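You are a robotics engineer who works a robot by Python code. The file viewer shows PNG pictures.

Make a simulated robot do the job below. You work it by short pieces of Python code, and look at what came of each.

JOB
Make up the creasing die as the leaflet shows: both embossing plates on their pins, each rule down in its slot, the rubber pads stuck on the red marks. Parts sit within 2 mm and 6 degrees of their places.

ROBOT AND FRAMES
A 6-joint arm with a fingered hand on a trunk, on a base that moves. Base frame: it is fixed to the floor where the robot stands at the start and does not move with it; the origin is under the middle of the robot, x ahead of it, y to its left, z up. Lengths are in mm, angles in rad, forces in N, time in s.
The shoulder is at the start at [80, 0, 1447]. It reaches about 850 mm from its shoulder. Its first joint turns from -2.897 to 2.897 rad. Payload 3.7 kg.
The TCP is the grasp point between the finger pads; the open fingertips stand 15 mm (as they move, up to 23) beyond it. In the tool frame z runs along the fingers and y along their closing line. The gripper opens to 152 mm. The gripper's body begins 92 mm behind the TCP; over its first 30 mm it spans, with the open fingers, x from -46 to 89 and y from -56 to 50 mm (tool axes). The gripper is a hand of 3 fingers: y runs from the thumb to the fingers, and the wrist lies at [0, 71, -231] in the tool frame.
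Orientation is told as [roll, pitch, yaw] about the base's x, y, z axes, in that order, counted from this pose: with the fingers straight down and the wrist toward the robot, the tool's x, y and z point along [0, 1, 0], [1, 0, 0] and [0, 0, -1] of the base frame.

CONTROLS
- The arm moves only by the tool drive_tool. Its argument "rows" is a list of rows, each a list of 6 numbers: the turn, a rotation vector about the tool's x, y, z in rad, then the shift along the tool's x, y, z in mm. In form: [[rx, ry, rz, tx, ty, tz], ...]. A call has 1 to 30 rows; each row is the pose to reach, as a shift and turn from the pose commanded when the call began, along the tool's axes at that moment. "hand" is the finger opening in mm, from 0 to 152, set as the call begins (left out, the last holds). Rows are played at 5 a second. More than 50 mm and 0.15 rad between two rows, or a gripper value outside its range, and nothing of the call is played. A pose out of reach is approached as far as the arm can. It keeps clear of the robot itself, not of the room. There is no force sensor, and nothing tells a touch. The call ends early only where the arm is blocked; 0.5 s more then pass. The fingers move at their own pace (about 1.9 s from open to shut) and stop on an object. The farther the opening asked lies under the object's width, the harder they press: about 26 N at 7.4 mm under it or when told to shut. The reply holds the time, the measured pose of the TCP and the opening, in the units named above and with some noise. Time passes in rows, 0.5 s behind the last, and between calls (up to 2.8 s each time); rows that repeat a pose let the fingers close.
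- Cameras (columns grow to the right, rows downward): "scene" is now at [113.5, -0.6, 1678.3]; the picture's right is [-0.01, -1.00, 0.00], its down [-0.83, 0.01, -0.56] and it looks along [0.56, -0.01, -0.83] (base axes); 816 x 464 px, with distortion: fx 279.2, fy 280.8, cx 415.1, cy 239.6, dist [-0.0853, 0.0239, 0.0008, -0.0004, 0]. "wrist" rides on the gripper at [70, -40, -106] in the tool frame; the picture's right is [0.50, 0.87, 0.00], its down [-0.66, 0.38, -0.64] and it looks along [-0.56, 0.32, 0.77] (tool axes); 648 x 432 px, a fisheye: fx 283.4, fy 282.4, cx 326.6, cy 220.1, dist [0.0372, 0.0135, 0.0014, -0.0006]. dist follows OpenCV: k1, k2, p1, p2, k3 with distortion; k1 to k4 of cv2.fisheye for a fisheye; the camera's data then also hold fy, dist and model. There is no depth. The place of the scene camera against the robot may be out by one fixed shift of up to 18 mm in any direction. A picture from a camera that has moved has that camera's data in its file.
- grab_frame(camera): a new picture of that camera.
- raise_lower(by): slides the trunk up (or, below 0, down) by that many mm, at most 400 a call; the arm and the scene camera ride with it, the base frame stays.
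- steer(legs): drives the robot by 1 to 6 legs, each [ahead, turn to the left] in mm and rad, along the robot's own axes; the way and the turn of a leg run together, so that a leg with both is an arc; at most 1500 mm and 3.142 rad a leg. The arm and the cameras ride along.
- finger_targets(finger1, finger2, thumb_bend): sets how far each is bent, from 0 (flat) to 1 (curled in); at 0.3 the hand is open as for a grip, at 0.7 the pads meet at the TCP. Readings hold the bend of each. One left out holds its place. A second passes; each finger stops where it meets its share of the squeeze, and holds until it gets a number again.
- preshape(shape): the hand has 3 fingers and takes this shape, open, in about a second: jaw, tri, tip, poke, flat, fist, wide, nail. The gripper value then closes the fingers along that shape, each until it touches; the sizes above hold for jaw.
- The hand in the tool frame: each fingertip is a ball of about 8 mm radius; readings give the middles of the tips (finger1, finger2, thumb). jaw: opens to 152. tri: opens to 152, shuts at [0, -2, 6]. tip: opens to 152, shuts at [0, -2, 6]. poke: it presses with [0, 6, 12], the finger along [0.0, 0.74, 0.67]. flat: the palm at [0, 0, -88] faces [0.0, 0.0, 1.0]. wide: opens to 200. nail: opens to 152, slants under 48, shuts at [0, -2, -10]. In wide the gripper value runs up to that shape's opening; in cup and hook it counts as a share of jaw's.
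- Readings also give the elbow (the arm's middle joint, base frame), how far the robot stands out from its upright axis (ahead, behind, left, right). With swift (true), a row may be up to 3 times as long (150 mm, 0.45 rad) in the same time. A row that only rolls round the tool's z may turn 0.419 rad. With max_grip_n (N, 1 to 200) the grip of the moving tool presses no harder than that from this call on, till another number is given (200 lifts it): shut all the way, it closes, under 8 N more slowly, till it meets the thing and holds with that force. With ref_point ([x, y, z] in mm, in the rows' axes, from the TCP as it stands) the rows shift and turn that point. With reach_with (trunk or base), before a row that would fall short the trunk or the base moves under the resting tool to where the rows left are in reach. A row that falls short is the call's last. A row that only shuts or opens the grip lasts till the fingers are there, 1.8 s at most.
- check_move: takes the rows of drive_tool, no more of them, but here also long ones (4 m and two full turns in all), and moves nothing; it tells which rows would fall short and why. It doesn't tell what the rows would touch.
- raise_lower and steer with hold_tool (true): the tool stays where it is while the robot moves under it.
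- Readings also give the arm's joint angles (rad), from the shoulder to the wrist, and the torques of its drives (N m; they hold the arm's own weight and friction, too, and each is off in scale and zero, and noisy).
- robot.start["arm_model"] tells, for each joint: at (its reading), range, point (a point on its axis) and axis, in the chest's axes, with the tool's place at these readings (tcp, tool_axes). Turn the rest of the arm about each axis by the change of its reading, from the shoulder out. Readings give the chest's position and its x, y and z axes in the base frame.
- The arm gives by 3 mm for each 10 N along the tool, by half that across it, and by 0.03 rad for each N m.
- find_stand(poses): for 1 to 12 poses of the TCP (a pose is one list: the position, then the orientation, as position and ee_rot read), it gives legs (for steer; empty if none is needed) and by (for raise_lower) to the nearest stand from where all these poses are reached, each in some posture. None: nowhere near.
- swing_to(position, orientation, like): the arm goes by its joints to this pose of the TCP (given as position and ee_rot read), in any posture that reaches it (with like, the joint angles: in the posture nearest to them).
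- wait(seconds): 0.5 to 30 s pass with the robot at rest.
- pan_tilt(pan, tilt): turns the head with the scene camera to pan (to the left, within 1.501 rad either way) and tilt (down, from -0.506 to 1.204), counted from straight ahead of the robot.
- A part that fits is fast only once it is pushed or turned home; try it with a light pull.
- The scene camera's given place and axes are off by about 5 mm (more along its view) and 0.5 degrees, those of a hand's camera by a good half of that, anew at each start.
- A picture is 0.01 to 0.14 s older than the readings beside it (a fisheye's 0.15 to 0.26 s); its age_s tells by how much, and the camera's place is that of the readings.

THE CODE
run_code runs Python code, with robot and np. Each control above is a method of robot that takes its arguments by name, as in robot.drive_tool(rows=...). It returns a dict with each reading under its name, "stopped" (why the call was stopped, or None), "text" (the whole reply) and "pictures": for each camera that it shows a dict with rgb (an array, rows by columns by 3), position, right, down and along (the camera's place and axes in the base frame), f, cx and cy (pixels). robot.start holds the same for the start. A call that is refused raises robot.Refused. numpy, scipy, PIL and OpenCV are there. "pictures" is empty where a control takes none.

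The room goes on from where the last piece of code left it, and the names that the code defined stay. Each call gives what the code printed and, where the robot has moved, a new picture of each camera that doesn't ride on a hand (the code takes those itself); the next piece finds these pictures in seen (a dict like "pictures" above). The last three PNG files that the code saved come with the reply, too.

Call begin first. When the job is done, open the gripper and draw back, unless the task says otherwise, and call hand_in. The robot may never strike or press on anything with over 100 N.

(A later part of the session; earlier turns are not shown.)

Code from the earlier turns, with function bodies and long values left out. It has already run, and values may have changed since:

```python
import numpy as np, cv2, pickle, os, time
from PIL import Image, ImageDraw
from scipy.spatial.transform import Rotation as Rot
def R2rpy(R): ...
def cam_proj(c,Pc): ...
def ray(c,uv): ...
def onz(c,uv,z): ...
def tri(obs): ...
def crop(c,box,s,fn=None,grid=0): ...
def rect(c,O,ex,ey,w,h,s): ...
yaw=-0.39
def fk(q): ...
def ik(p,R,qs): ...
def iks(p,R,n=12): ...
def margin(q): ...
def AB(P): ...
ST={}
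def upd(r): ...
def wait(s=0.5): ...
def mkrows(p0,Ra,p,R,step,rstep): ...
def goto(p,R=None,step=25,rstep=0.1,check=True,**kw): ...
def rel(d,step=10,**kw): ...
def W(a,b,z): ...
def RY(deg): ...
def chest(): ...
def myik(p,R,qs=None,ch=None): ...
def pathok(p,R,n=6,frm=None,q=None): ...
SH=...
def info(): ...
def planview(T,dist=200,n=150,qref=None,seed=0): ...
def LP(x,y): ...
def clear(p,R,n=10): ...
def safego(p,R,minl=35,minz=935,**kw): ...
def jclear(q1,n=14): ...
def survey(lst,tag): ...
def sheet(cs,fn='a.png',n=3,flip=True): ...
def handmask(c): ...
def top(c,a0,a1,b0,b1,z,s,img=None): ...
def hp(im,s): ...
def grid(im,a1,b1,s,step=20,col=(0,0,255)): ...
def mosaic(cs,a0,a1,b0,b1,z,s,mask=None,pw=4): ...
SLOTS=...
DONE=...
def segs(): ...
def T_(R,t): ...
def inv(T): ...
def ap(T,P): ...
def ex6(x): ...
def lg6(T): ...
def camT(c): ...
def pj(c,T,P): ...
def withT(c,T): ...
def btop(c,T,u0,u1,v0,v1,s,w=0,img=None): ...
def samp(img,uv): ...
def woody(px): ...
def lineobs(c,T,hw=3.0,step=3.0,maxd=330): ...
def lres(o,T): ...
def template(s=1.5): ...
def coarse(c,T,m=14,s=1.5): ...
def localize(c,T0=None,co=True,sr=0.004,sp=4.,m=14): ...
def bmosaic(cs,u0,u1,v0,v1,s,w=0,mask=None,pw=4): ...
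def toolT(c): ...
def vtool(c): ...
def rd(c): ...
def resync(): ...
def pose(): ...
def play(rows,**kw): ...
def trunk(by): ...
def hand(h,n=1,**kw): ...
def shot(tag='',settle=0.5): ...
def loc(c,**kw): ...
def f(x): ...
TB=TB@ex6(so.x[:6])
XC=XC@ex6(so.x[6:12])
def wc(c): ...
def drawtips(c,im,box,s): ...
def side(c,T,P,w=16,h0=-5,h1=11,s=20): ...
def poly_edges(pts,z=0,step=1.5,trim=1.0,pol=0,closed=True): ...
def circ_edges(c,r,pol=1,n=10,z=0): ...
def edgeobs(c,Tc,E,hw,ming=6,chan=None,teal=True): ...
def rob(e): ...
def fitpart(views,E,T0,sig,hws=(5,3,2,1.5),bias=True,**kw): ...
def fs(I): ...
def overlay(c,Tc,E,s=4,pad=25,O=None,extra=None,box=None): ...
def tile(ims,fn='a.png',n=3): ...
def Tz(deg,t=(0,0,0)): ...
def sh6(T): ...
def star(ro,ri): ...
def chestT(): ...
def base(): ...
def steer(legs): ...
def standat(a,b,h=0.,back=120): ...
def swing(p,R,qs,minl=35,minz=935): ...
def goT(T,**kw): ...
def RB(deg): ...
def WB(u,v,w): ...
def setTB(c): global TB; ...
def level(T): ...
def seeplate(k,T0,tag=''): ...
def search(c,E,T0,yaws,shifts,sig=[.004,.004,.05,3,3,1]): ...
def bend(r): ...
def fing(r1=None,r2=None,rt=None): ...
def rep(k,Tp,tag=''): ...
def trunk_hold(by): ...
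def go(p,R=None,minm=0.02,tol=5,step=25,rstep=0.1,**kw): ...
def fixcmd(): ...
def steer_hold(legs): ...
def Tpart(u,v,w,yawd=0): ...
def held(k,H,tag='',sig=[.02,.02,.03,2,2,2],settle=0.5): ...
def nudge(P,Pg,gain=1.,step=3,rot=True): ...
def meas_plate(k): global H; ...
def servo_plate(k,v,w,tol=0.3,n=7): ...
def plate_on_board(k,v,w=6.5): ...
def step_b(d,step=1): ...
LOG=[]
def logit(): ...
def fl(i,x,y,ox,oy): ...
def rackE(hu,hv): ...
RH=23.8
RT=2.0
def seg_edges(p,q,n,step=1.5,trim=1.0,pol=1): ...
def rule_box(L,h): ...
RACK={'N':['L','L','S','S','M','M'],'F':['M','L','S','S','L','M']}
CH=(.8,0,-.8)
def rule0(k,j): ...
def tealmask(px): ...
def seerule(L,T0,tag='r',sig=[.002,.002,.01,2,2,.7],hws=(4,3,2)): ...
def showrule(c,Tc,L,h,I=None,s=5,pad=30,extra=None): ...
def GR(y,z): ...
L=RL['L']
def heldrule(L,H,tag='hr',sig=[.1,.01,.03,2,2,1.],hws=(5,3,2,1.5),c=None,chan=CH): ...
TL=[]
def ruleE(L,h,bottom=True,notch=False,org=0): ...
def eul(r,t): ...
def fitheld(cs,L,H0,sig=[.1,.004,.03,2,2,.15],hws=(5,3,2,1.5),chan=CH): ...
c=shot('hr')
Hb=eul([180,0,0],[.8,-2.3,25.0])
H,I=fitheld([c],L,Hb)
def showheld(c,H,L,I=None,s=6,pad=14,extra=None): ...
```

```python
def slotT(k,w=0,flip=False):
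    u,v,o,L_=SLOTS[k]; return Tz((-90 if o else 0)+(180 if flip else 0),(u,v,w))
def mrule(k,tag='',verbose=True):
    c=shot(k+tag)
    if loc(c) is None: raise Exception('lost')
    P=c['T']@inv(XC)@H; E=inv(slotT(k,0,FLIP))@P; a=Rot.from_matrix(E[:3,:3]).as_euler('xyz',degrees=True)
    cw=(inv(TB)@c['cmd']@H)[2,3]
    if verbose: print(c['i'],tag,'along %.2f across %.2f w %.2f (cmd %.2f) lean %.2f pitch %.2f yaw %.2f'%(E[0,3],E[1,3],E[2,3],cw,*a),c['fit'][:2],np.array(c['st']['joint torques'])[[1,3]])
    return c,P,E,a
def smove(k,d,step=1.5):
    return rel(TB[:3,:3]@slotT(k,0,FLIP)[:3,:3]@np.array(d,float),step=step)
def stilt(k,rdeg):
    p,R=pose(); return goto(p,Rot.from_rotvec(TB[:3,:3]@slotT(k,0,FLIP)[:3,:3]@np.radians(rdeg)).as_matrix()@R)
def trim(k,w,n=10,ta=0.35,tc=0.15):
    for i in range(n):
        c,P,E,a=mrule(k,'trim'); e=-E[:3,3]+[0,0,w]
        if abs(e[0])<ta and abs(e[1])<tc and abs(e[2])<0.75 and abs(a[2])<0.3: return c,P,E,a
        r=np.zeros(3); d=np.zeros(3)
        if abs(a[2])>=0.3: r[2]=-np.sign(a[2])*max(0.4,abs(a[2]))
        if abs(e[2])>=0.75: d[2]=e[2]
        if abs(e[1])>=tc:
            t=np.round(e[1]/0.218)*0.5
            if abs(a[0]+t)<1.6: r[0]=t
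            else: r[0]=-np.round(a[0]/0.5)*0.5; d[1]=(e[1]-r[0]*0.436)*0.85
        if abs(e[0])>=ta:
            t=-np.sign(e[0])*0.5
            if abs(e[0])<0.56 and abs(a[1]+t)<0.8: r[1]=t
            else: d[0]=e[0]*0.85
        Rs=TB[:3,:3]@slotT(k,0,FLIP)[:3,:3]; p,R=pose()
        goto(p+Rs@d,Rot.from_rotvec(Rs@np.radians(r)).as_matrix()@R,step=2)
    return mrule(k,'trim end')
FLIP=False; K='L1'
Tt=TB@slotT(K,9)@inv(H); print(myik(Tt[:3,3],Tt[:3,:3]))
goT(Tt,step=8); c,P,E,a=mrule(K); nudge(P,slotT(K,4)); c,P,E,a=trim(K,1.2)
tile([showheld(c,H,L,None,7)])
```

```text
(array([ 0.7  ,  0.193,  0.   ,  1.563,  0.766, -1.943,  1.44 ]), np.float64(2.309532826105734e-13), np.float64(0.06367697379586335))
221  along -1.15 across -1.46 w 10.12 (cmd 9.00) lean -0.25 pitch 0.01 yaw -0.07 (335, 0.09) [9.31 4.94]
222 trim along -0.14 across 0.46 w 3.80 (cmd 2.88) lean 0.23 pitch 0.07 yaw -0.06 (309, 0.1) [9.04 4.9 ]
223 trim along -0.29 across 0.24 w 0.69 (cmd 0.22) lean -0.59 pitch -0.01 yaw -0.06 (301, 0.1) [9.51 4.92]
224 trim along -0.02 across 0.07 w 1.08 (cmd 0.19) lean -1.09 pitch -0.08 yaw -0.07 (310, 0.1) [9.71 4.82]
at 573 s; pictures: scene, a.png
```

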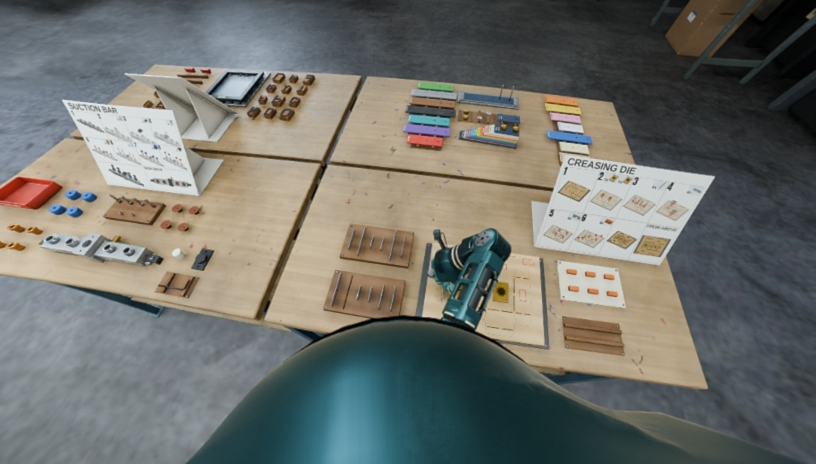

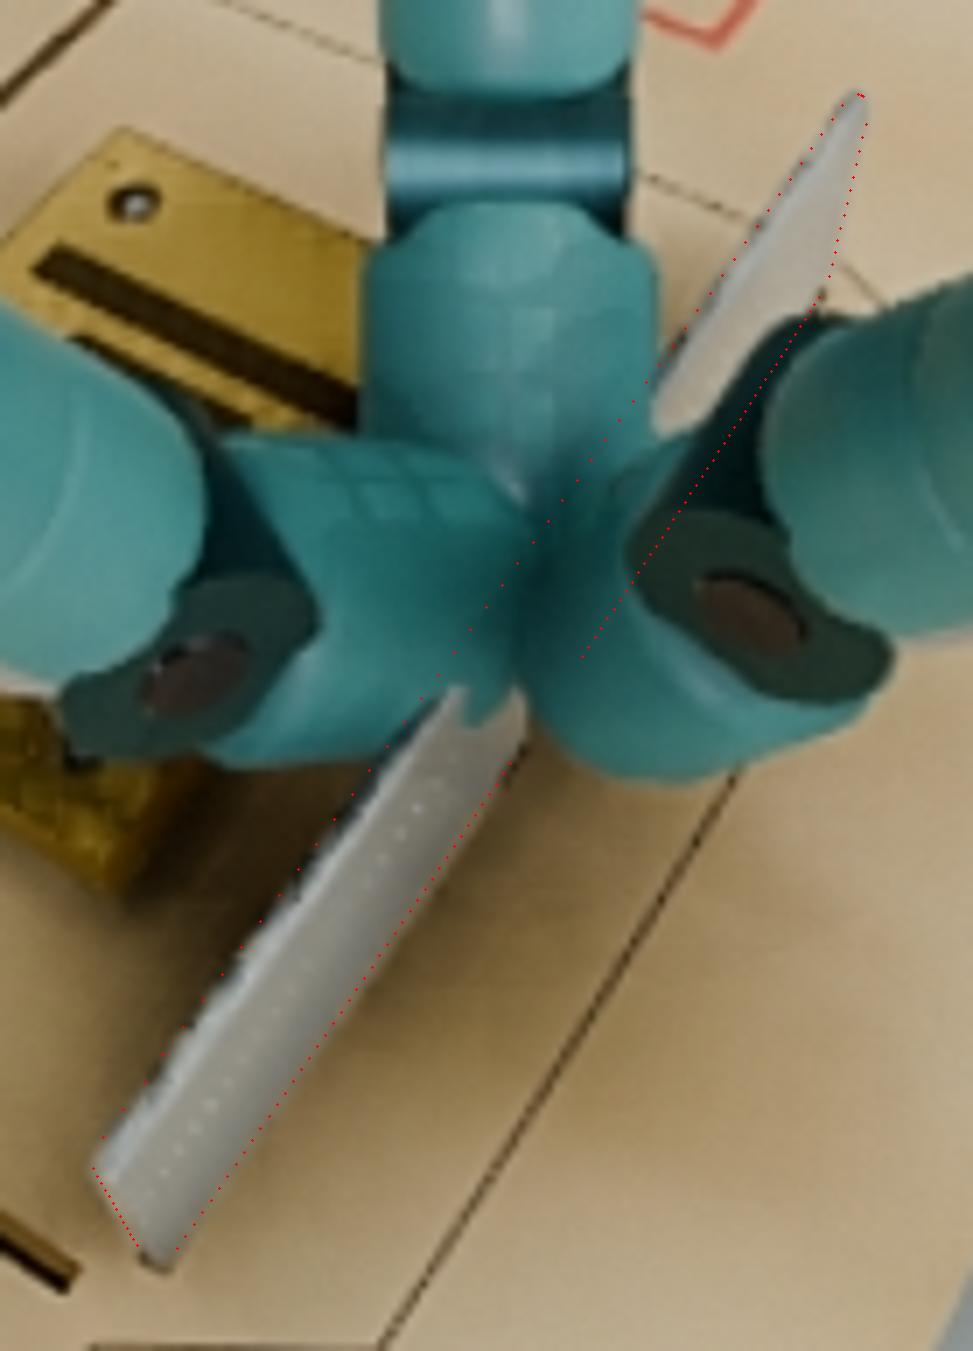

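```python
smove(K,[0,0,-1.5]); c,P,E,a=mrule(K,'down')
smove(K,[0,0,-1.5]); c,P,E,a=mrule(K,'down')
tile([showheld(c,H,L,None,7)])
```

```text
225 down along 0.31 across -0.09 w -0.98 (cmd -1.31) lean -1.09 pitch -0.09 yaw -0.08 (303, 0.11) [9.07 4.93]
226 down along 0.39 across -0.13 w -2.15 (cmd -2.81) lean -1.09 pitch -0.08 yaw -0.07 (301, 0.11) [9.28 4.92]
at 575 s; pictures: scene, a.png
```

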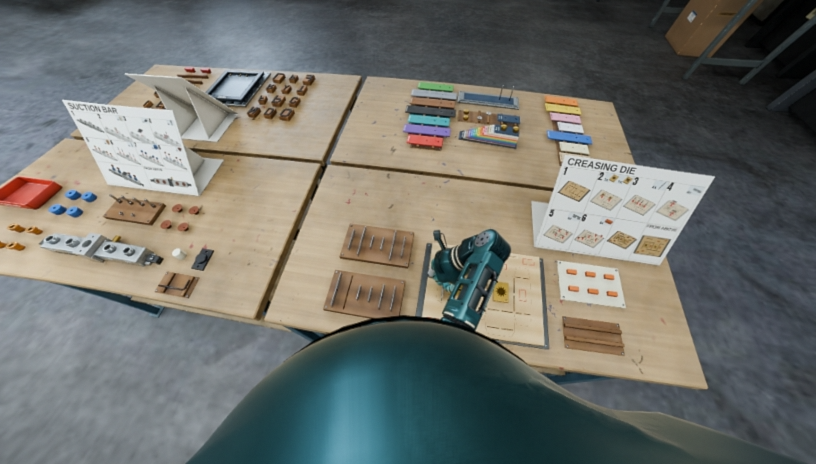

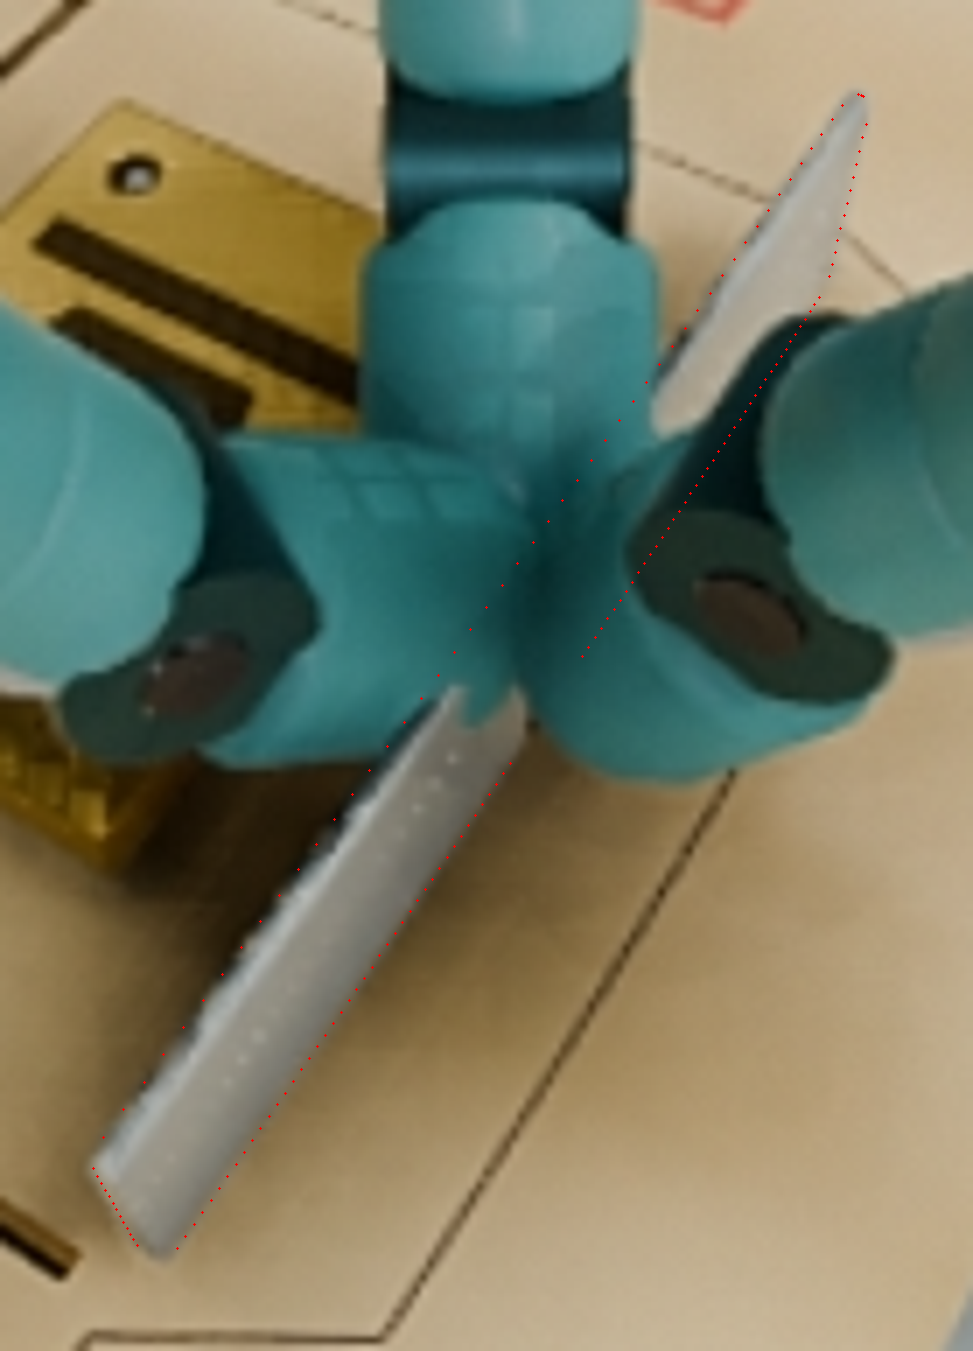

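```python
for dz in (-2,-2,-1):
    smove(K,[0,0,dz]); c,P,E,a=mrule(K,'down')
hand(10)
def seated(k,L,top0,c=None,sig=[.004,.01,.003,.4,.15,4]):
    if c is None: c=shot(k+' seated'); loc(c)
    T,I=fitpart([(c,c['T'])],ruleE(L,max(top0,4),False),slotT(k,top0),sig,hws=(7,4,2,1.5),chan=CH,bias=False)
    E=inv(slotT(k))@T; print(c['i'],k,'top',sh6(E),I['n'],I['rms'],I['out']); return c,T,I
c=shot(); loc(c); ims=[crop(c,(265,85,410,290),5).transpose(Image.ROTATE_180)]
rel([0,0,22],step=4); hand(60); c=shot(); loc(c)
im=Image.fromarray(rect(withT(c,c['T']),[-60,106,26],[1,0,0],[0,0,-1],120,32,10)); d=ImageDraw.Draw(im)
for z in range(-4,26,2): d.line([0,(26-z)*10,40 if z%10 else 1200,(26-z)*10],fill=(0,255,0)); d.text((0,(26-z)*10-5),str(z),fill=(0,0,255))
im.save('b.png'); ims.append(crop(c,(245,65,390,270),5).transpose(Image.ROTATE_180)); tile(ims)
```

```text
227 down along 0.40 across -0.17 w -4.32 (cmd -4.81) lean -1.08 pitch -0.08 yaw -0.07 (301, 0.1) [9.34 4.94]
228 down along 0.38 across -0.17 w -6.20 (cmd -6.81) lean -1.08 pitch -0.08 yaw -0.07 (300, 0.11) [9.25 4.87]
229 down along 0.38 across -0.17 w -6.18 (cmd -7.81) lean -1.08 pitch -0.08 yaw -0.07 (297, 0.11) [9.35 4.81]
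at 583 s; pictures: scene, b.png, a.png
```

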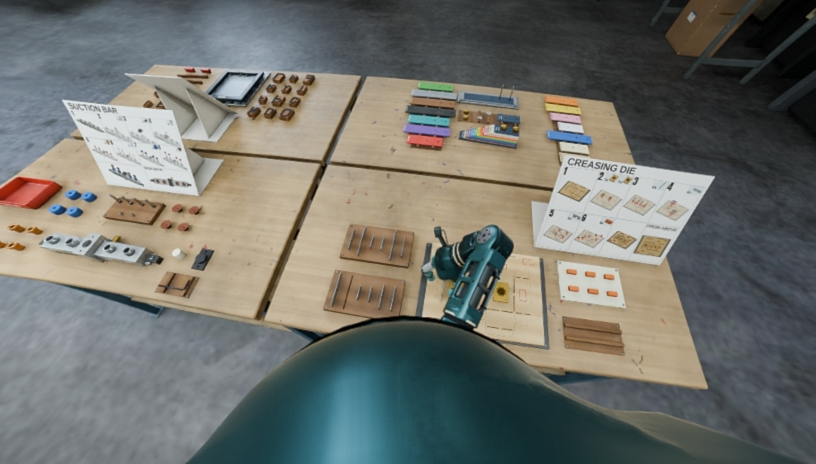

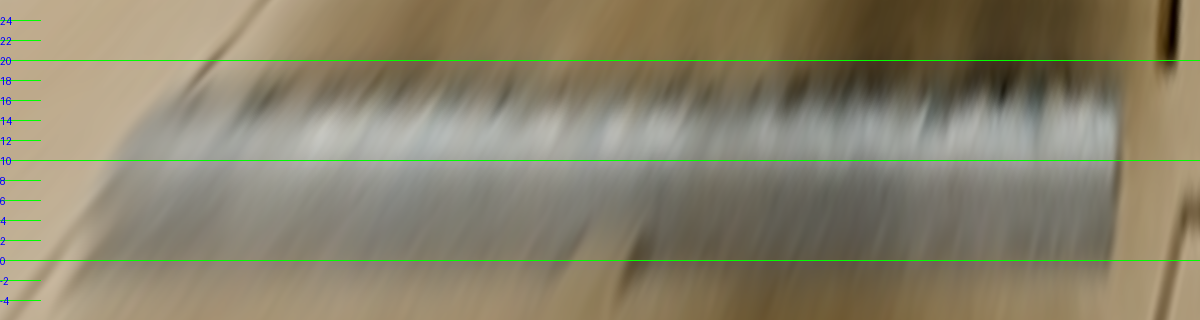

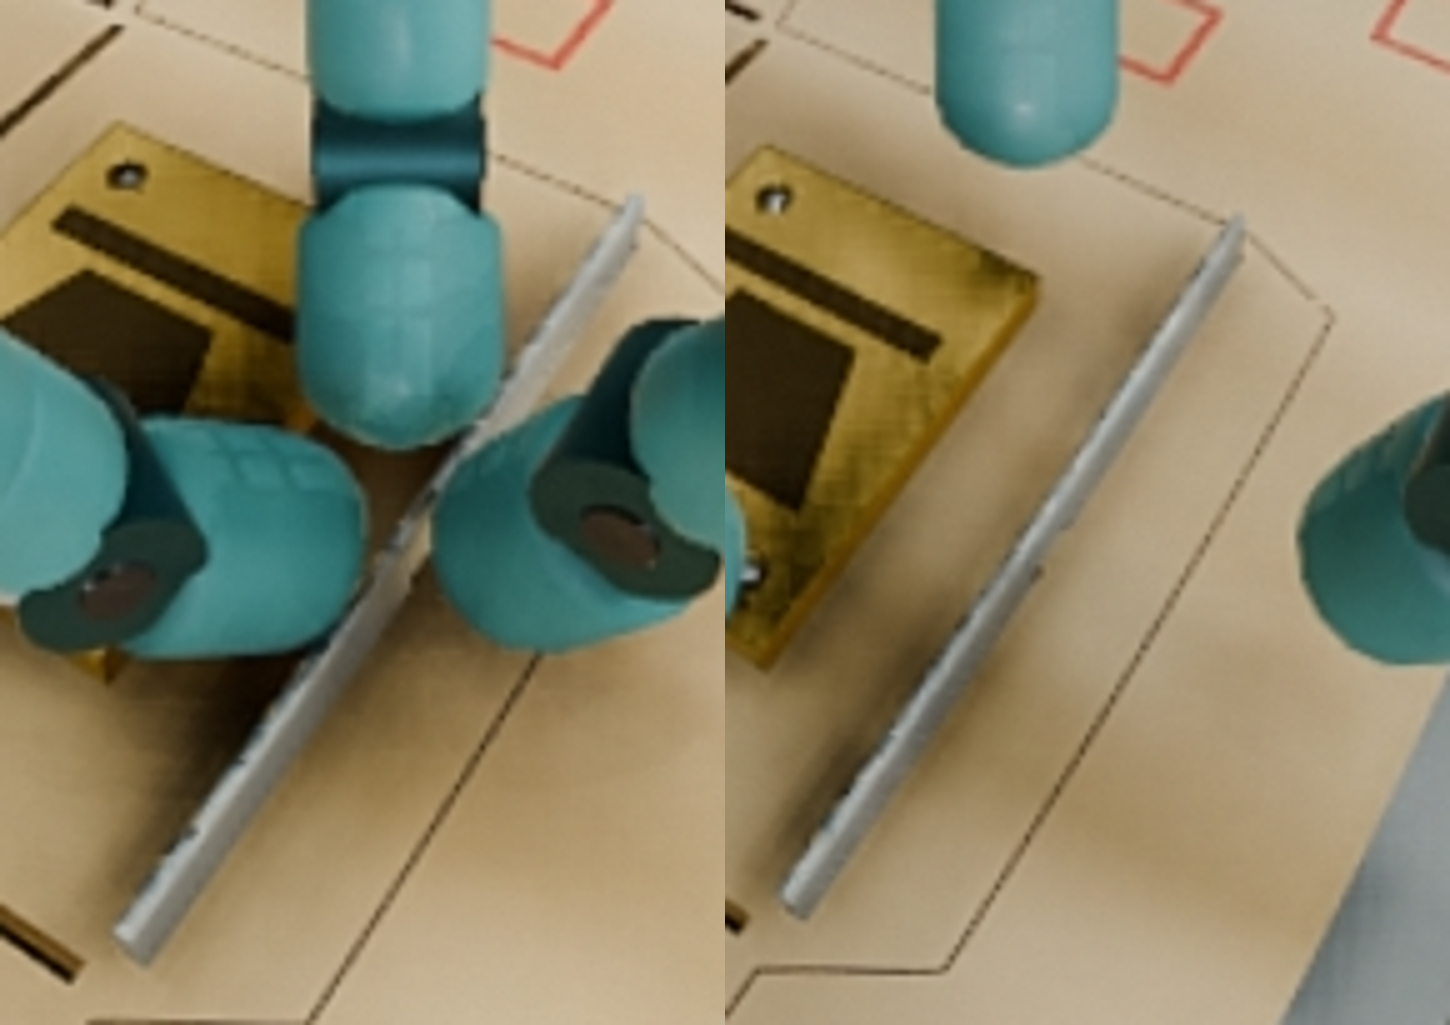

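```python
def sideview(c,k,s=10):
    S=slotT(k); Tc=inv(S)@c['T']; sg=np.sign(Tc[1,3]); Ls=SLOTS[k][3]/2+9
    im=Image.fromarray(rect(withT(c,Tc),[-Ls,sg*1.0,22],[1,0,0],[0,0,-1],2*Ls,27,s)); d=ImageDraw.Draw(im)
    for z in range(-4,22,2): d.line([0,(22-z)*s,60 if z%10 else 2*Ls*s,(22-z)*s],fill=(0,255,0)); d.text((0,(22-z)*s-5),str(z),fill=(0,0,255))
    d.text((70,4),'%s shot %d'%(k,c['i']),fill=(255,0,0))
    return im
hand(130); go(WB(-20,135,42),RB(-160),step=20)
c,T,I=seated(K,L,11); ims=[sideview(c,K)]
go(WB(0,107,45),RB(-95),step=20); hand(0,max_grip_n=8)
c=shot(); loc(c); setTB(c); top_=T[2,3]
go(WB(0,106,top_+15+2),RB(-92),step=6)
for i in range(9):
    c=shot('press'); loc(c); V=vtool(c); cw=(inv(TB)@c['cmd'])[2,3]; print('cmd w %.1f'%cw,sh6(V),np.array(c['st']['joint torques'])[[1,3]],c['st']['fingertips'])
    if V[2,3]-cw>5.5 or V[2,3]<19: break
    step_b([0,0,-2],step=1)
step_b([0,0,25],step=4); hand(130); go(WB(-20,135,42),RB(-160),step=20)
c,T,I=seated(K,L,9); ims.append(sideview(c,K)); tile(ims,n=1)
```

```text
232 L1 top pos [ 0.47 -0.15  8.44] rot [ 0.04  0.43 -0.04] 63 0.09 0.02
cmd w 25.4 pos [ -0.46 105.87  25.52] rot [179.87  -0.17  -2.1 ] [9.05 4.91] [[5.7, 2.5, 7.2], [-6.4, 4.2, 6.6], [0.3, -6.6, 5.8]]
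cmd w 23.4 pos [ -0.28 105.75  24.84] rot [179.87  -0.24  -2.1 ] [8.06 4.36] [[5.7, 2.5, 7.2], [-6.4, 4.2, 6.6], [0.3, -6.6, 5.8]]
cmd w 21.4 pos [ -0.13 105.65  24.6 ] rot [179.88  -0.33  -2.08] [7.12 3.09] [[5.7, 2.5, 7.2], [-6.0, 3.5, 7.9], [0.3, -6.6, 5.8]]
cmd w 19.4 pos [ -0.21 106.39  24.62] rot [179.87  -0.4   -2.07] [5.41 2.18] [[5.7, 2.5, 7.2], [-6.0, 3.5, 7.9], [0.3, -6.6, 5.8]]
reading is 6.9 mm off the command
cmd w 17.4 pos [ -0.18 106.21  24.52] rot [179.88  -0.46  -2.05] [4.54 1.22] [[5.7, 2.5, 7.2], [-6.0, 3.5, 7.9], [0.3, -6.6, 5.8]]
239 L1 top pos [ 0.46 -0.15  8.57] rot [ 0.03  0.39 -0.06] 60 0.08 0.0
at 610 s; pictures: scene, a.png
```

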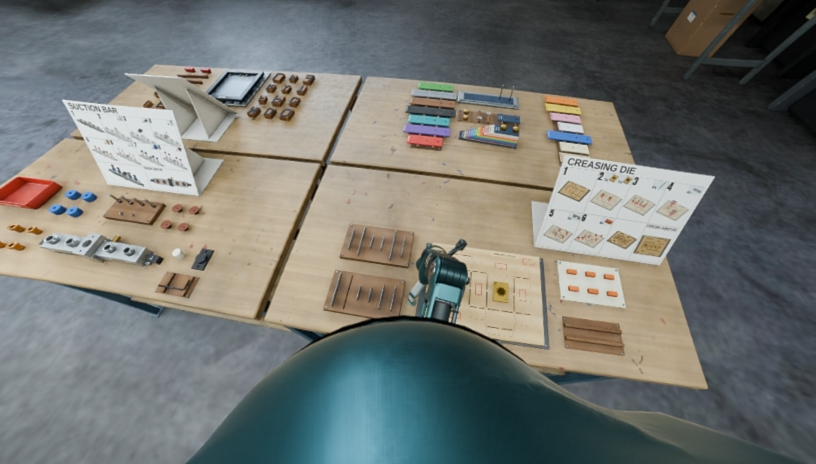

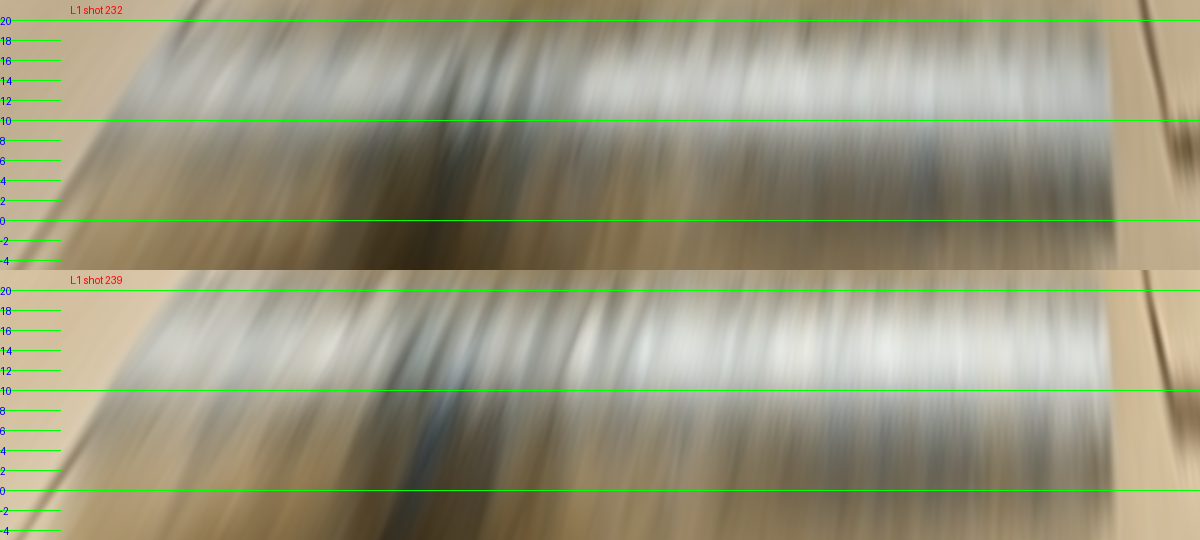

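```python
go(WB(-35,185,45),RB(-90),step=20); c=shot(); loc(c); print(c['fit'],sh6(c['T']))
c,T,I=seated(K,L,9,c); ims=[sideview(c,K)]
im=Image.fromarray(rect(withT(c,c['T']),[-90,153,4],[1,0,0],[0,0,-1],120,27,10)); d=ImageDraw.Draw(im)
for z in range(0,24,2): d.line([0,(4+z)*10,60,(4+z)*10],fill=(0,255,0)); d.text((0,(4+z)*10-5),str(z),fill=(0,0,255))
tile(ims+[im],n=1); Image.fromarray(c['rgb'][::-1,::-1]).resize((1296,864),Image.BICUBIC).save('b.png')
```

```text
(238, 0.06, 0.0) pos [ 31.31 226.95 151.57] rot [140.01  -0.49 -59.89]
240 L1 top pos [ 0.68 -0.02  8.77] rot [ 0.01 -0.05  0.02] 44 0.09 0.07
at 614 s; pictures: scene, a.png, b.png
```

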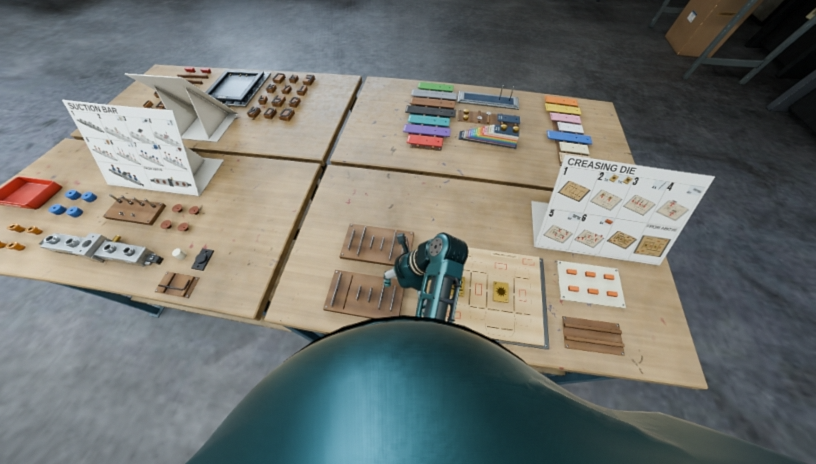

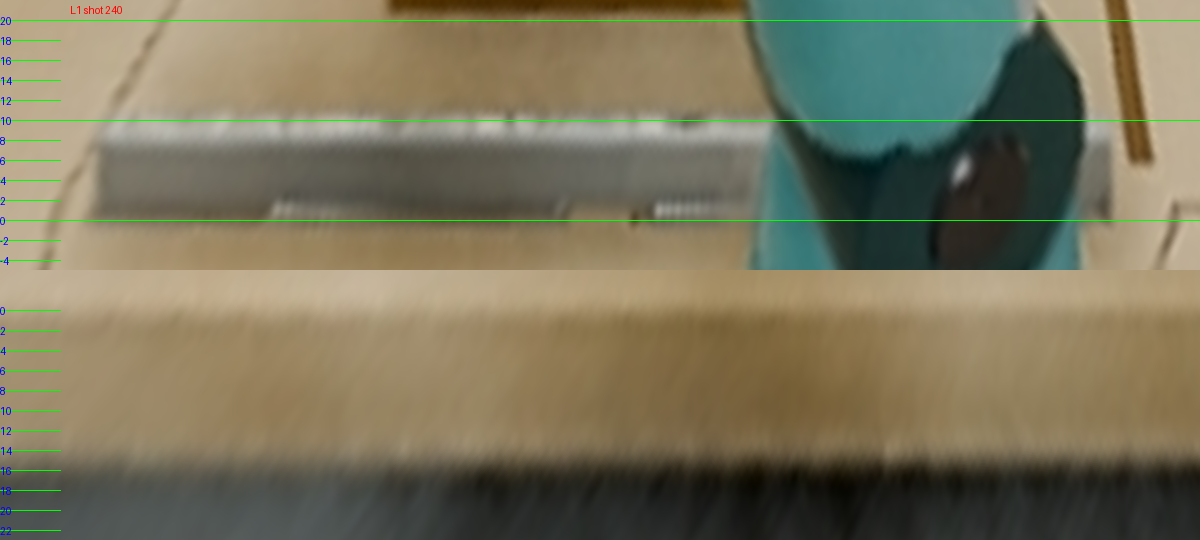

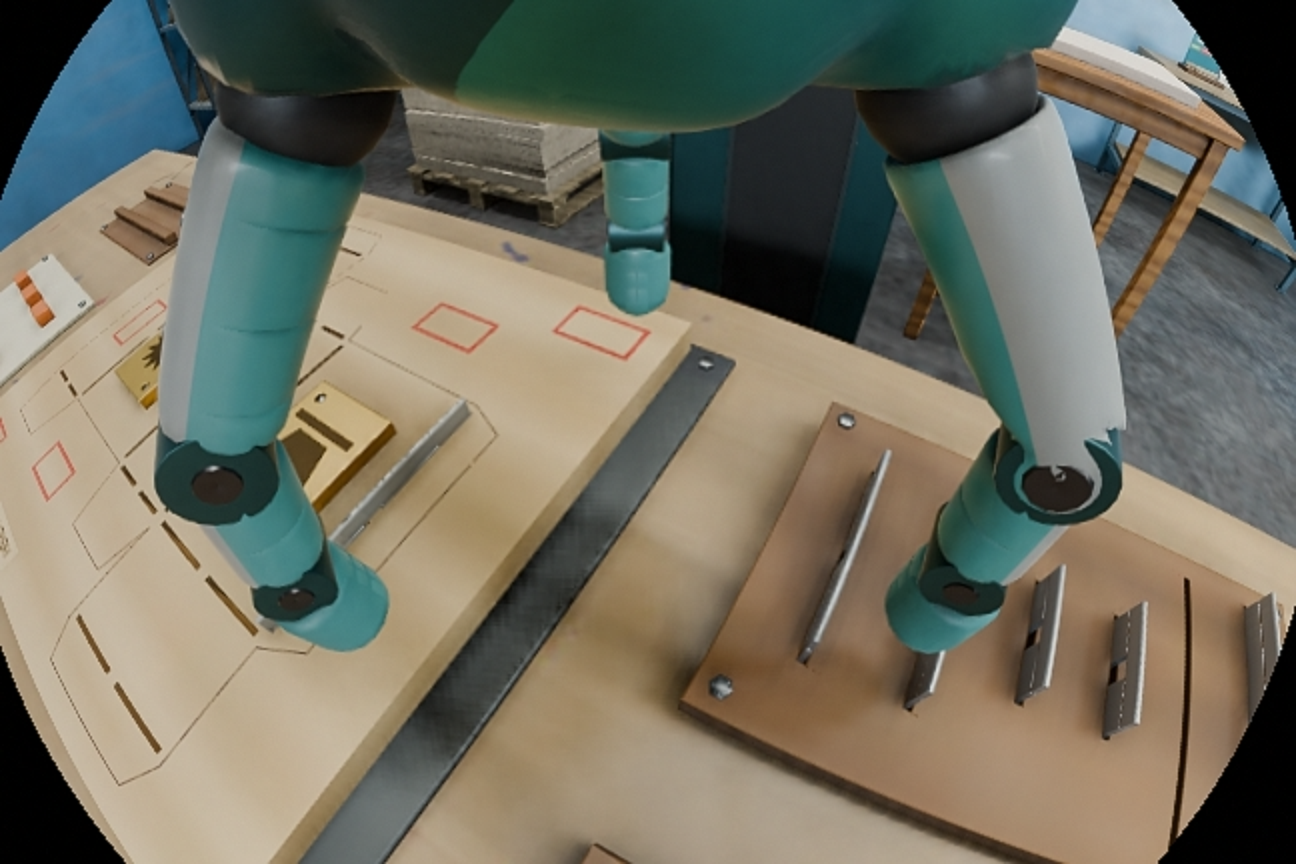

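```python
lib10=r'''
RL={'L':101.1,'M':71.1,'S':41.1}
def zfloor(z):
    p,R=pose()
    if p[2]<z-0.5: go(np.r_[p[:2],z],step=8)
def pick_rule(rk,j):
    global H,L
    L=RL[RACK[rk][j]]; Tr=rule0(rk,j); zfloor(945)
    Tt=Tr@GR(4.5,36); goT(Tt,step=25); hand(20,max_grip_n=16)
    goT(Tr@GR(4.5,20),step=6); c,T,I=seerule(L,Tr,hws=(6,4,3,2))
    assert I['n']>20 and np.linalg.norm(T[:3,3]-Tr[:3,3])<4.5
    goT(level(T)@GR(4,2.5),step=4); c,T,I=seerule(L,level(T),sig=[.002,.002,.01,2,2,.5])
    P=inv(T)@c['cmd']
    if abs(P[1,3]+3.5)>0.8 or abs(P[0,3])>1.2 or abs(P[2,3]-2.5)>1.0:
        goT(level(T)@GR(3.5,2.5),step=2); c,T,I=seerule(L,level(T),sig=[.002,.002,.01,2,2,.5]); P=inv(T)@c['cmd']
    ims=[showrule(c,inv(c['cmd']@XC)@T,L,16,I,3)]
    hand(0); wait(0.5); print('shut',ST['fingertips'],ST['grip_width'])
    H=eul([177,0,0],[-P[0,3],-2.3,P[2,3]+22.5])
    rel([0,0,13],step=1.5); rel([0,0,22],step=5)
    c=shot('lifted'); H1,I=fitheld([c],L,H,sig=[.1,.01,.03,2,2,.5]); print('lifted',sh6(H1),I['n'],I['rms'],ST['fingertips'])
    ims.append(showheld(c,H1,L,I,3))
    return ims
def best_heading(Ts,hs=np.radians(np.arange(-90,61,15))):
    a0,b0,h0=base(); cp,cR=chest(); out=[]
    for h in hs:
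        ch=(cp,Rot.from_rotvec([0,0,yaw+h]).as_matrix()); m=9; el=9
        for T in Ts:
            d=ch[1].T@(T[:3,3]-cp); q=np.array(ST['joint angles']); q[0]=-np.arctan2(d[1],d[0]-80)
            q,e,mm=myik(T[:3,3],T[:3,:3],q,ch); m=min(m,mm if e<0.5 and abs(q[0])<2.0 else -1); el=min(el,q[3])
        out.append((round(float(np.degrees(h))),round(float(m),2),round(float(el),2)))
    return out
def turn_base(hdeg):
    for i in range(3):
        dh=np.radians(hdeg)-base()[2]
        if abs(dh)<0.08: break
        steer_hold([[0,dh]])
    fixcmd()
def touch(k,off=4.):
    global H
    Tg=slotT(k,0,FLIP)@Tz(0,(0,off,0))
    goT(TB@Tg@Tz(0,(0,0,17))@inv(H),step=20); c=shot('pre'); loc(c); setTB(c)
    H,I=fitheld([c],L,H,sig=[.1,.01,.03,2,2,.5],hws=(7,5,3,2,1.5)); print('in hand',sh6(H),I['n'],I['rms'],I['out']); 
    assert I['n']>(22 if L<50 else 40) and I['rms']<0.45
    goT(TB@Tg@Tz(0,(0,0,3.5))@inv(H),step=5); c,P,E,a=mrule(k,'pre'); d0=[]
    for i in range(9):
        cw=(inv(TB)@c['cmd']@H)[2,3]; d=E[2,3]-cw
        if len(d0)>=2 and d-np.mean(d0[:2])>1.75: break
        if E[2,3]<-3: raise Exception('no contact')
        d0.append(d); smove(k,[0,0,-1.0]); c,P,E,a=mrule(k,'touch',False)
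    over=d-np.mean(d0[:2]); print('contact at w %.2f, over %.2f'%(E[2,3],over))
    e=Rot.from_matrix(P[:3,:3]).as_euler('xyz'); e[1]=0
    H0=inv(vtool(c))@T_(Rot.from_euler('xyz',e).as_matrix(),[P[0,3],P[1,3],-0.18*over])
    smove(k,[0,0,over+2.5]); c=shot('post'); loc(c)
    H,I=fitheld([c],L,H0,sig=[.1,.003,.03,2,2,.12]); print('in hand',sh6(H),I['n'],I['rms'],I['out'],I['sd'])
    return c,I
def insert(k,depth=6.5,tries=4):
    c,P,E,a=mrule(k); nudge(P,slotT(k,2.0,FLIP))
    for t in range(tries):
        c,P,E,a=trim(k,1.2); d0=E[2,3]-(inv(TB)@c['cmd']@H)[2,3]; ok=True
        while E[2,3]>-depth+0.6:
            smove(k,[0,0,-1.5 if E[2,3]>-2 else -min(2.2,E[2,3]+depth+0.3)]); c,P,E,a=mrule(k,'down')
            d=E[2,3]-(inv(TB)@c['cmd']@H)[2,3]-d0
            if d>1.9: ok=False; break
        if ok: return c,True
        print('blocked at w %.2f'%E[2,3])
        if E[2,3]<-2: return c,False
        smove(k,[0,0,d+1.5-E[2,3]])
    return c,False
def finish(k,press=True):
    hand(10); rel([0,0,14],step=4); DONE.add(k)
    c,T,I=seated(k,L,9.)
    if T[2,3]>11.5: print('NOT DOWN'); return c,T,I
    if press:
        setTB(c); hand(0,max_grip_n=8); R=pose()[1]; R=RB(np.degrees(R2rpy(TB[:3,:3].T@R)[2]))
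        Sg=TB@slotT(k,0,FLIP); go(ap(Sg,[0,0.5,27])[0],R,step=4); go(ap(Sg,[0,0.5,20.5])[0],step=1.5,tol=9); c=shot('press'); loc(c); print('pressed: tcp w %.2f'%vtool(c)[2,3],np.array(c['st']['joint torques'])[[1,3]])
        rel([0,0,24],step=5); hand(40); c,T,I=seated(k,L,9.)
    return c,T,I
def showseat(c,T,I,s=4): Tc=inv(c['T'])@T; return overlay(c,Tc,ruleE(L,9,False)(c,Tc),s=s,pad=35)
'''
open('lib10.py','w').write(lib10); exec(lib10)
DONE.add('L1')
ims=pick_rule('N',0); tile(ims)
for k in ('L2','L3','L4'): print(k,best_heading([TB@slotT(k,w)@inv(H) for w in (18,-7)],np.radians([-90,-75,-60,-45,0])))
```

```text
241 r pos [531.94 677.79 910.8 ] rot [ 0.02  0.02 -0.18] | tool in rule pos [-0.43 -3.88 19.3 ] rot [179.98  -0.02   0.18] 64 0.2 tips [[15.6, -12.9, 13.4], [-16.2, -13.1, 13.1], [-0.5, 14.1, 13.0]]
242 r pos [532.01 678.58 910.91] rot [ 0.01 -0.   -0.29] | tool in rule pos [-0.06 -4.79  2.39] rot [179.99   0.     0.11] 48 0.18 tips [[16.0, -13.9, -3.5], [-15.8, -14.0, -3.8], [-0.1, 13.2, -3.9]]
243 r pos [532.3  678.89 911.12] rot [ 0.02  0.01 -0.39] | tool in rule pos [-0.28 -3.81  2.3 ] rot [179.98  -0.01   0.1 ] 39 0.21 tips [[15.7, -12.9, -3.6], [-16.1, -13.0, -3.9], [-0.3, 14.2, -4.0]]
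shut [[6.4, 2.5, 6.2], [-5.7, 2.1, 4.9], [1.1, -10.1, 6.4]] 1.7
lifted pos [-0.51 -3.3  24.36] rot [178.01  -1.53  -0.42] 99 0.12 [[6.4, 2.5, 6.2], [-5.7, 2.1, 4.9], [1.1, -10.1, 6.4]]
L2 [(-90, 0.2, 1.2), (-75, 0.16, 1.3), (-60, 0.12, 1.39), (-45, 0.07, 1.44), (0, -1.0, 1.44)]
L3 [(-90, 0.14, 1.12), (-75, 0.1, 1.23), (-60, 0.05, 1.31), (-45, 0.01, 1.36), (0, -1.0, 1.32)]
L4 [(-90, 0.1, 0.88), (-75, 0.05, 1.01), (-60, 0.0, 1.1), (-45, -1.0, 1.14), (0, -1.0, 1.02)]
at 629 s; pictures: scene, a.png
```

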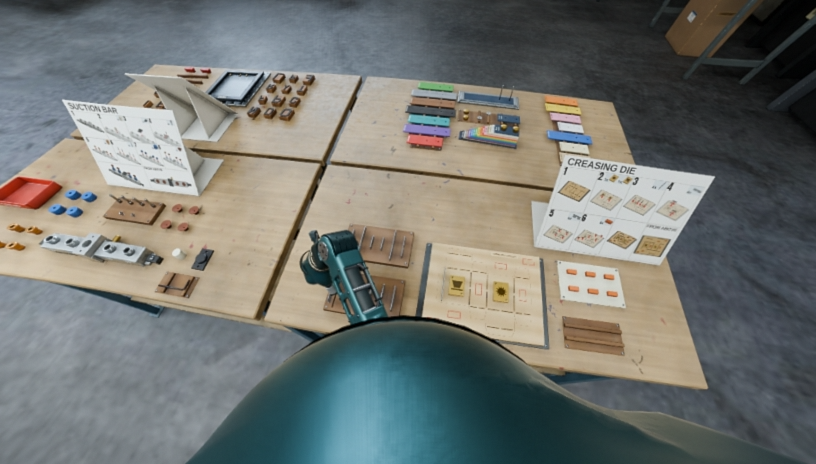

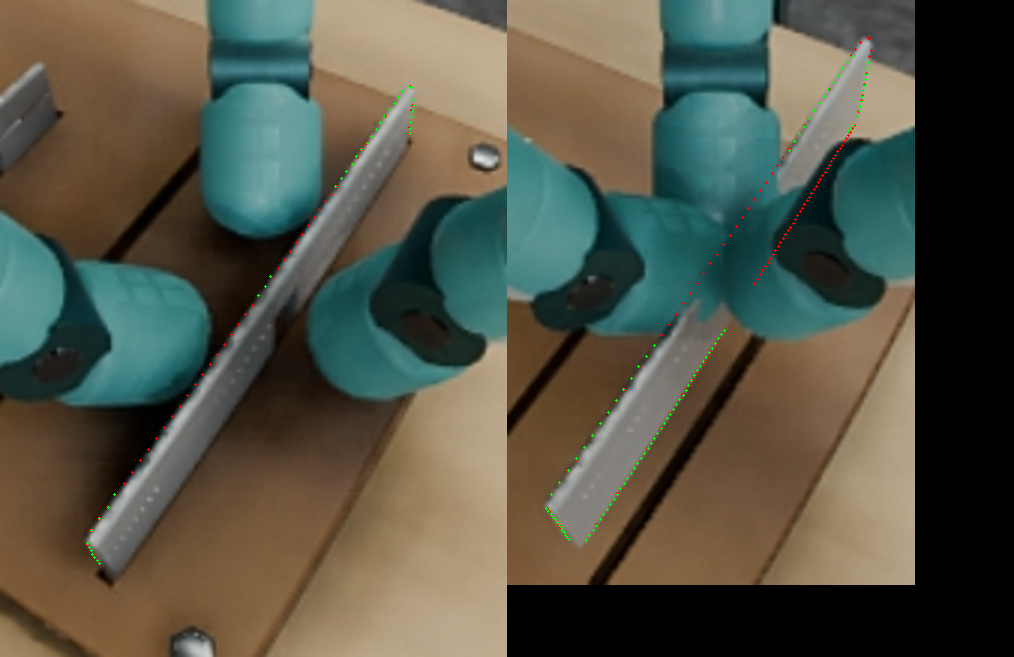

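```python
go(WB(0,135,48),RB(-90),step=20); turn_base(-88)
K='L2'; c,I=touch(K); tile([showheld(c,H,L,I,6)])
```

```text
after steer [ 2.9  2.3 -1.5] [177.5   378.1    -1.529] [-1.61  0.36  0.    1.39  0.7  -1.66  1.74]
in hand pos [ 0.01 -2.89 26.07] rot [176.98   0.4   -0.81] 92 0.13 0.0
246 pre along 0.05 across 4.95 w 2.44 (cmd 3.50) lean -0.26 pitch -0.10 yaw 0.16 (361, 0.09) [11.53  5.06]
contact at w -0.00, over 2.04
in hand pos [-0.08 -2.82 26.42] rot [177.2    0.12  -0.67] 70 0.09 0.0 [0.13 0.13 0.05 0.06 0.05 0.1 ]
at 660 s; pictures: scene, a.png
```

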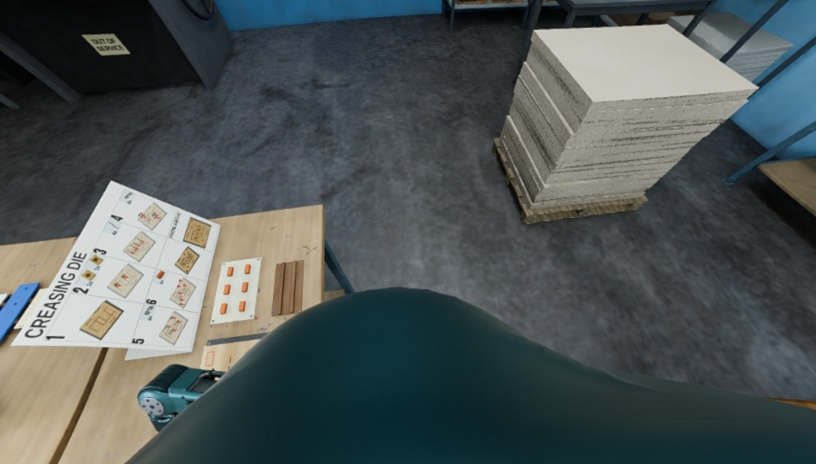

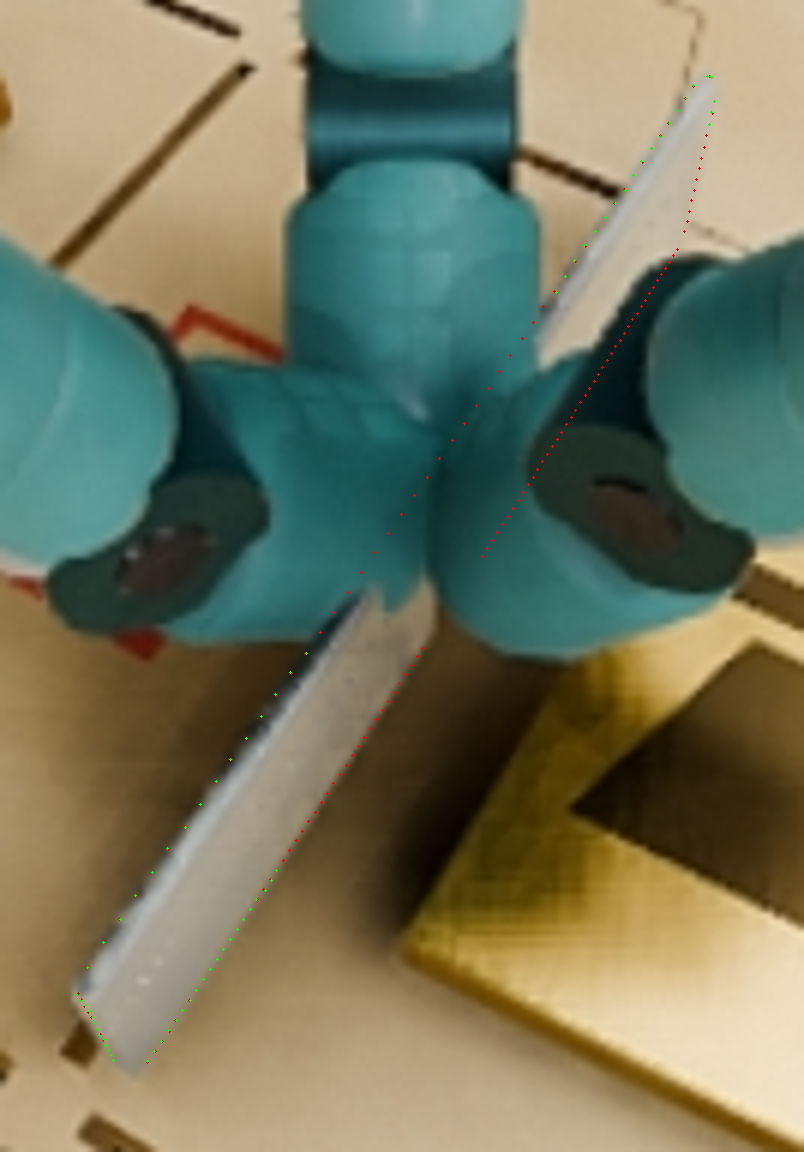

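```python
lib11=r'''
def edgeobs(c,Tc,E,hw,ming=6,chan=None,teal=True):
    P=ap(Tc,E[:,:3]); u0=cam_proj(c,P); td=cam_proj(c,ap(Tc,E[:,:3]+.1*E[:,3:6]))-u0; nd=cam_proj(c,ap(Tc,E[:,:3]+.1*E[:,6:9]))-u0
    td/=np.linalg.norm(td,axis=1)[:,None]; n=np.stack([td[:,1],-td[:,0]],1); n*=np.sign((n*nd).sum(1)+1e-12)[:,None]
    ts=np.arange(-hw-1.5,hw+1.51,0.25); px=0
    for o in (-1,0,1): px=px+samp(c['rgb'],u0[:,None]+n[:,None]*ts[None,:,None]+td[:,None]*o)/3
    G=px[:,4:]-px[:,:-4]; tg=ts[2:-2]
    lum=G@np.array([.35,.45,.2]) if chan is None else G@np.array(chan)
    g=np.where(E[:,9:10]==0,np.linalg.norm(G,axis=2)/1.73,lum*np.sign(E[:,9:10]))
    ad=E[:,9]==2; okad=np.ones(len(E),bool)
    if ad.any():
        lc=60*(np.log(px[...,0]+10)-np.log(px[...,2]+10)); gl=lc[:,4:]-lc[:,:-4]
        if hw>2.1: g=np.where(ad[:,None],gl*1.5,g)
        else:
            d=px[:,-4:].mean(1)-px[:,:4].mean(1); dn=d/(np.linalg.norm(d,axis=1)[:,None]+1e-6)
            g=np.where(ad[:,None],(G*dn[:,None]).sum(2),g); okad=~ad|(lc[:,-4:].mean(1)-lc[:,:4].mean(1)>4)
    k=(g*np.exp(-0.5*(tg/(hw*0.9))**2)*(np.abs(tg)<=hw)).argmax(1)
    for it in range(3):
        k=np.clip(k,1,len(tg)-2); I=np.arange(len(E)); k=k+np.where(g[I,k+1]>g[I,k],1,np.where(g[I,k-1]>g[I,k],-1,0))
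    k=np.clip(k,0,len(tg)-1); pk=g[I,k]; w=np.clip(g-0.5*pk[:,None],0,None)*(np.abs(tg[None]-tg[k][:,None])<=1.26)
    off=(w*tg).sum(1)/(w.sum(1)+1e-9)
    ok=okad&(pk>ming)&(np.abs(off)<hw)&(u0[:,0]>3)&(u0[:,0]<644)&(u0[:,1]>3)&(u0[:,1]<428)
    if teal: ok&=~tealmask(px).any(1)
    return dict(E=E[ok],uv=(u0+n*off[:,None])[ok],n=n[ok],pk=pk[ok],off=off[ok],idx=np.nonzero(ok)[0])
_ruleE0=ruleE if '_ruleE0' not in globals() else _ruleE0
def ruleE(L,h,bottom=True,notch=False,org=0):
    f0=_ruleE0(L,h,bottom,notch,org)
    def f(c,Tc):
        E=f0(c,Tc)
        if bottom: E[E[:,2]<org-1.4,9]=2
        return E
    return f
'''
open('lib11.py','w').write(lib11); exec(lib11)
H1,I=fitheld([SH[220]],101.1,Hb); print('first rule again',sh6(H1),I['n'],I['rms'])
H,I=fitheld([c],L,H,sig=[.1,.003,.03,2,2,.12]); print(sh6(H),I['n'],I['rms'],I['out']); ims=[showheld(c,H,L,I,5)]
c,ok=insert(K); ims.append(showheld(c,H,L,None,5)); tile(ims)
```

```text
first rule again pos [ 0.85 -2.35 24.83] rot [176.45  -0.31   0.24] 102 0.14
pos [ 0.33 -2.88 26.32] rot [177.25  -0.12  -0.54] 97 0.11 0.03
253  along -0.34 across 4.37 w 1.34 (cmd 2.80) lean 0.02 pitch 0.43 yaw -0.10 (362, 0.09) [11.93  4.91]
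254 trim along -0.23 across 0.14 w 1.70 (cmd 3.46) lean 0.26 pitch 0.06 yaw -0.06 (357, 0.09) [11.86  4.9 ]
255 down along -0.16 across 0.21 w 1.43 (cmd 1.96) lean 0.27 pitch 0.08 yaw -0.06 (357, 0.08) [12.17  4.76]
256 down along 0.27 across 0.55 w -0.57 (cmd 0.46) lean 0.24 pitch 0.06 yaw -0.07 (361, 0.09) [11.43  4.8 ]
257 down along 0.11 across 0.69 w -2.57 (cmd -1.04) lean 0.20 pitch 0.07 yaw -0.09 (358, 0.09) [11.4  4.8]
258 down along 0.20 across 0.51 w -4.44 (cmd -3.24) lean 0.24 pitch 0.07 yaw -0.06 (362, 0.09) [11.83  4.92]
259 down along 0.42 across 0.43 w -6.39 (cmd -5.44) lean 0.26 pitch 0.07 yaw -0.06 (359, 0.09) [11.82  4.99]
at 668 s; pictures: scene, a.png
```

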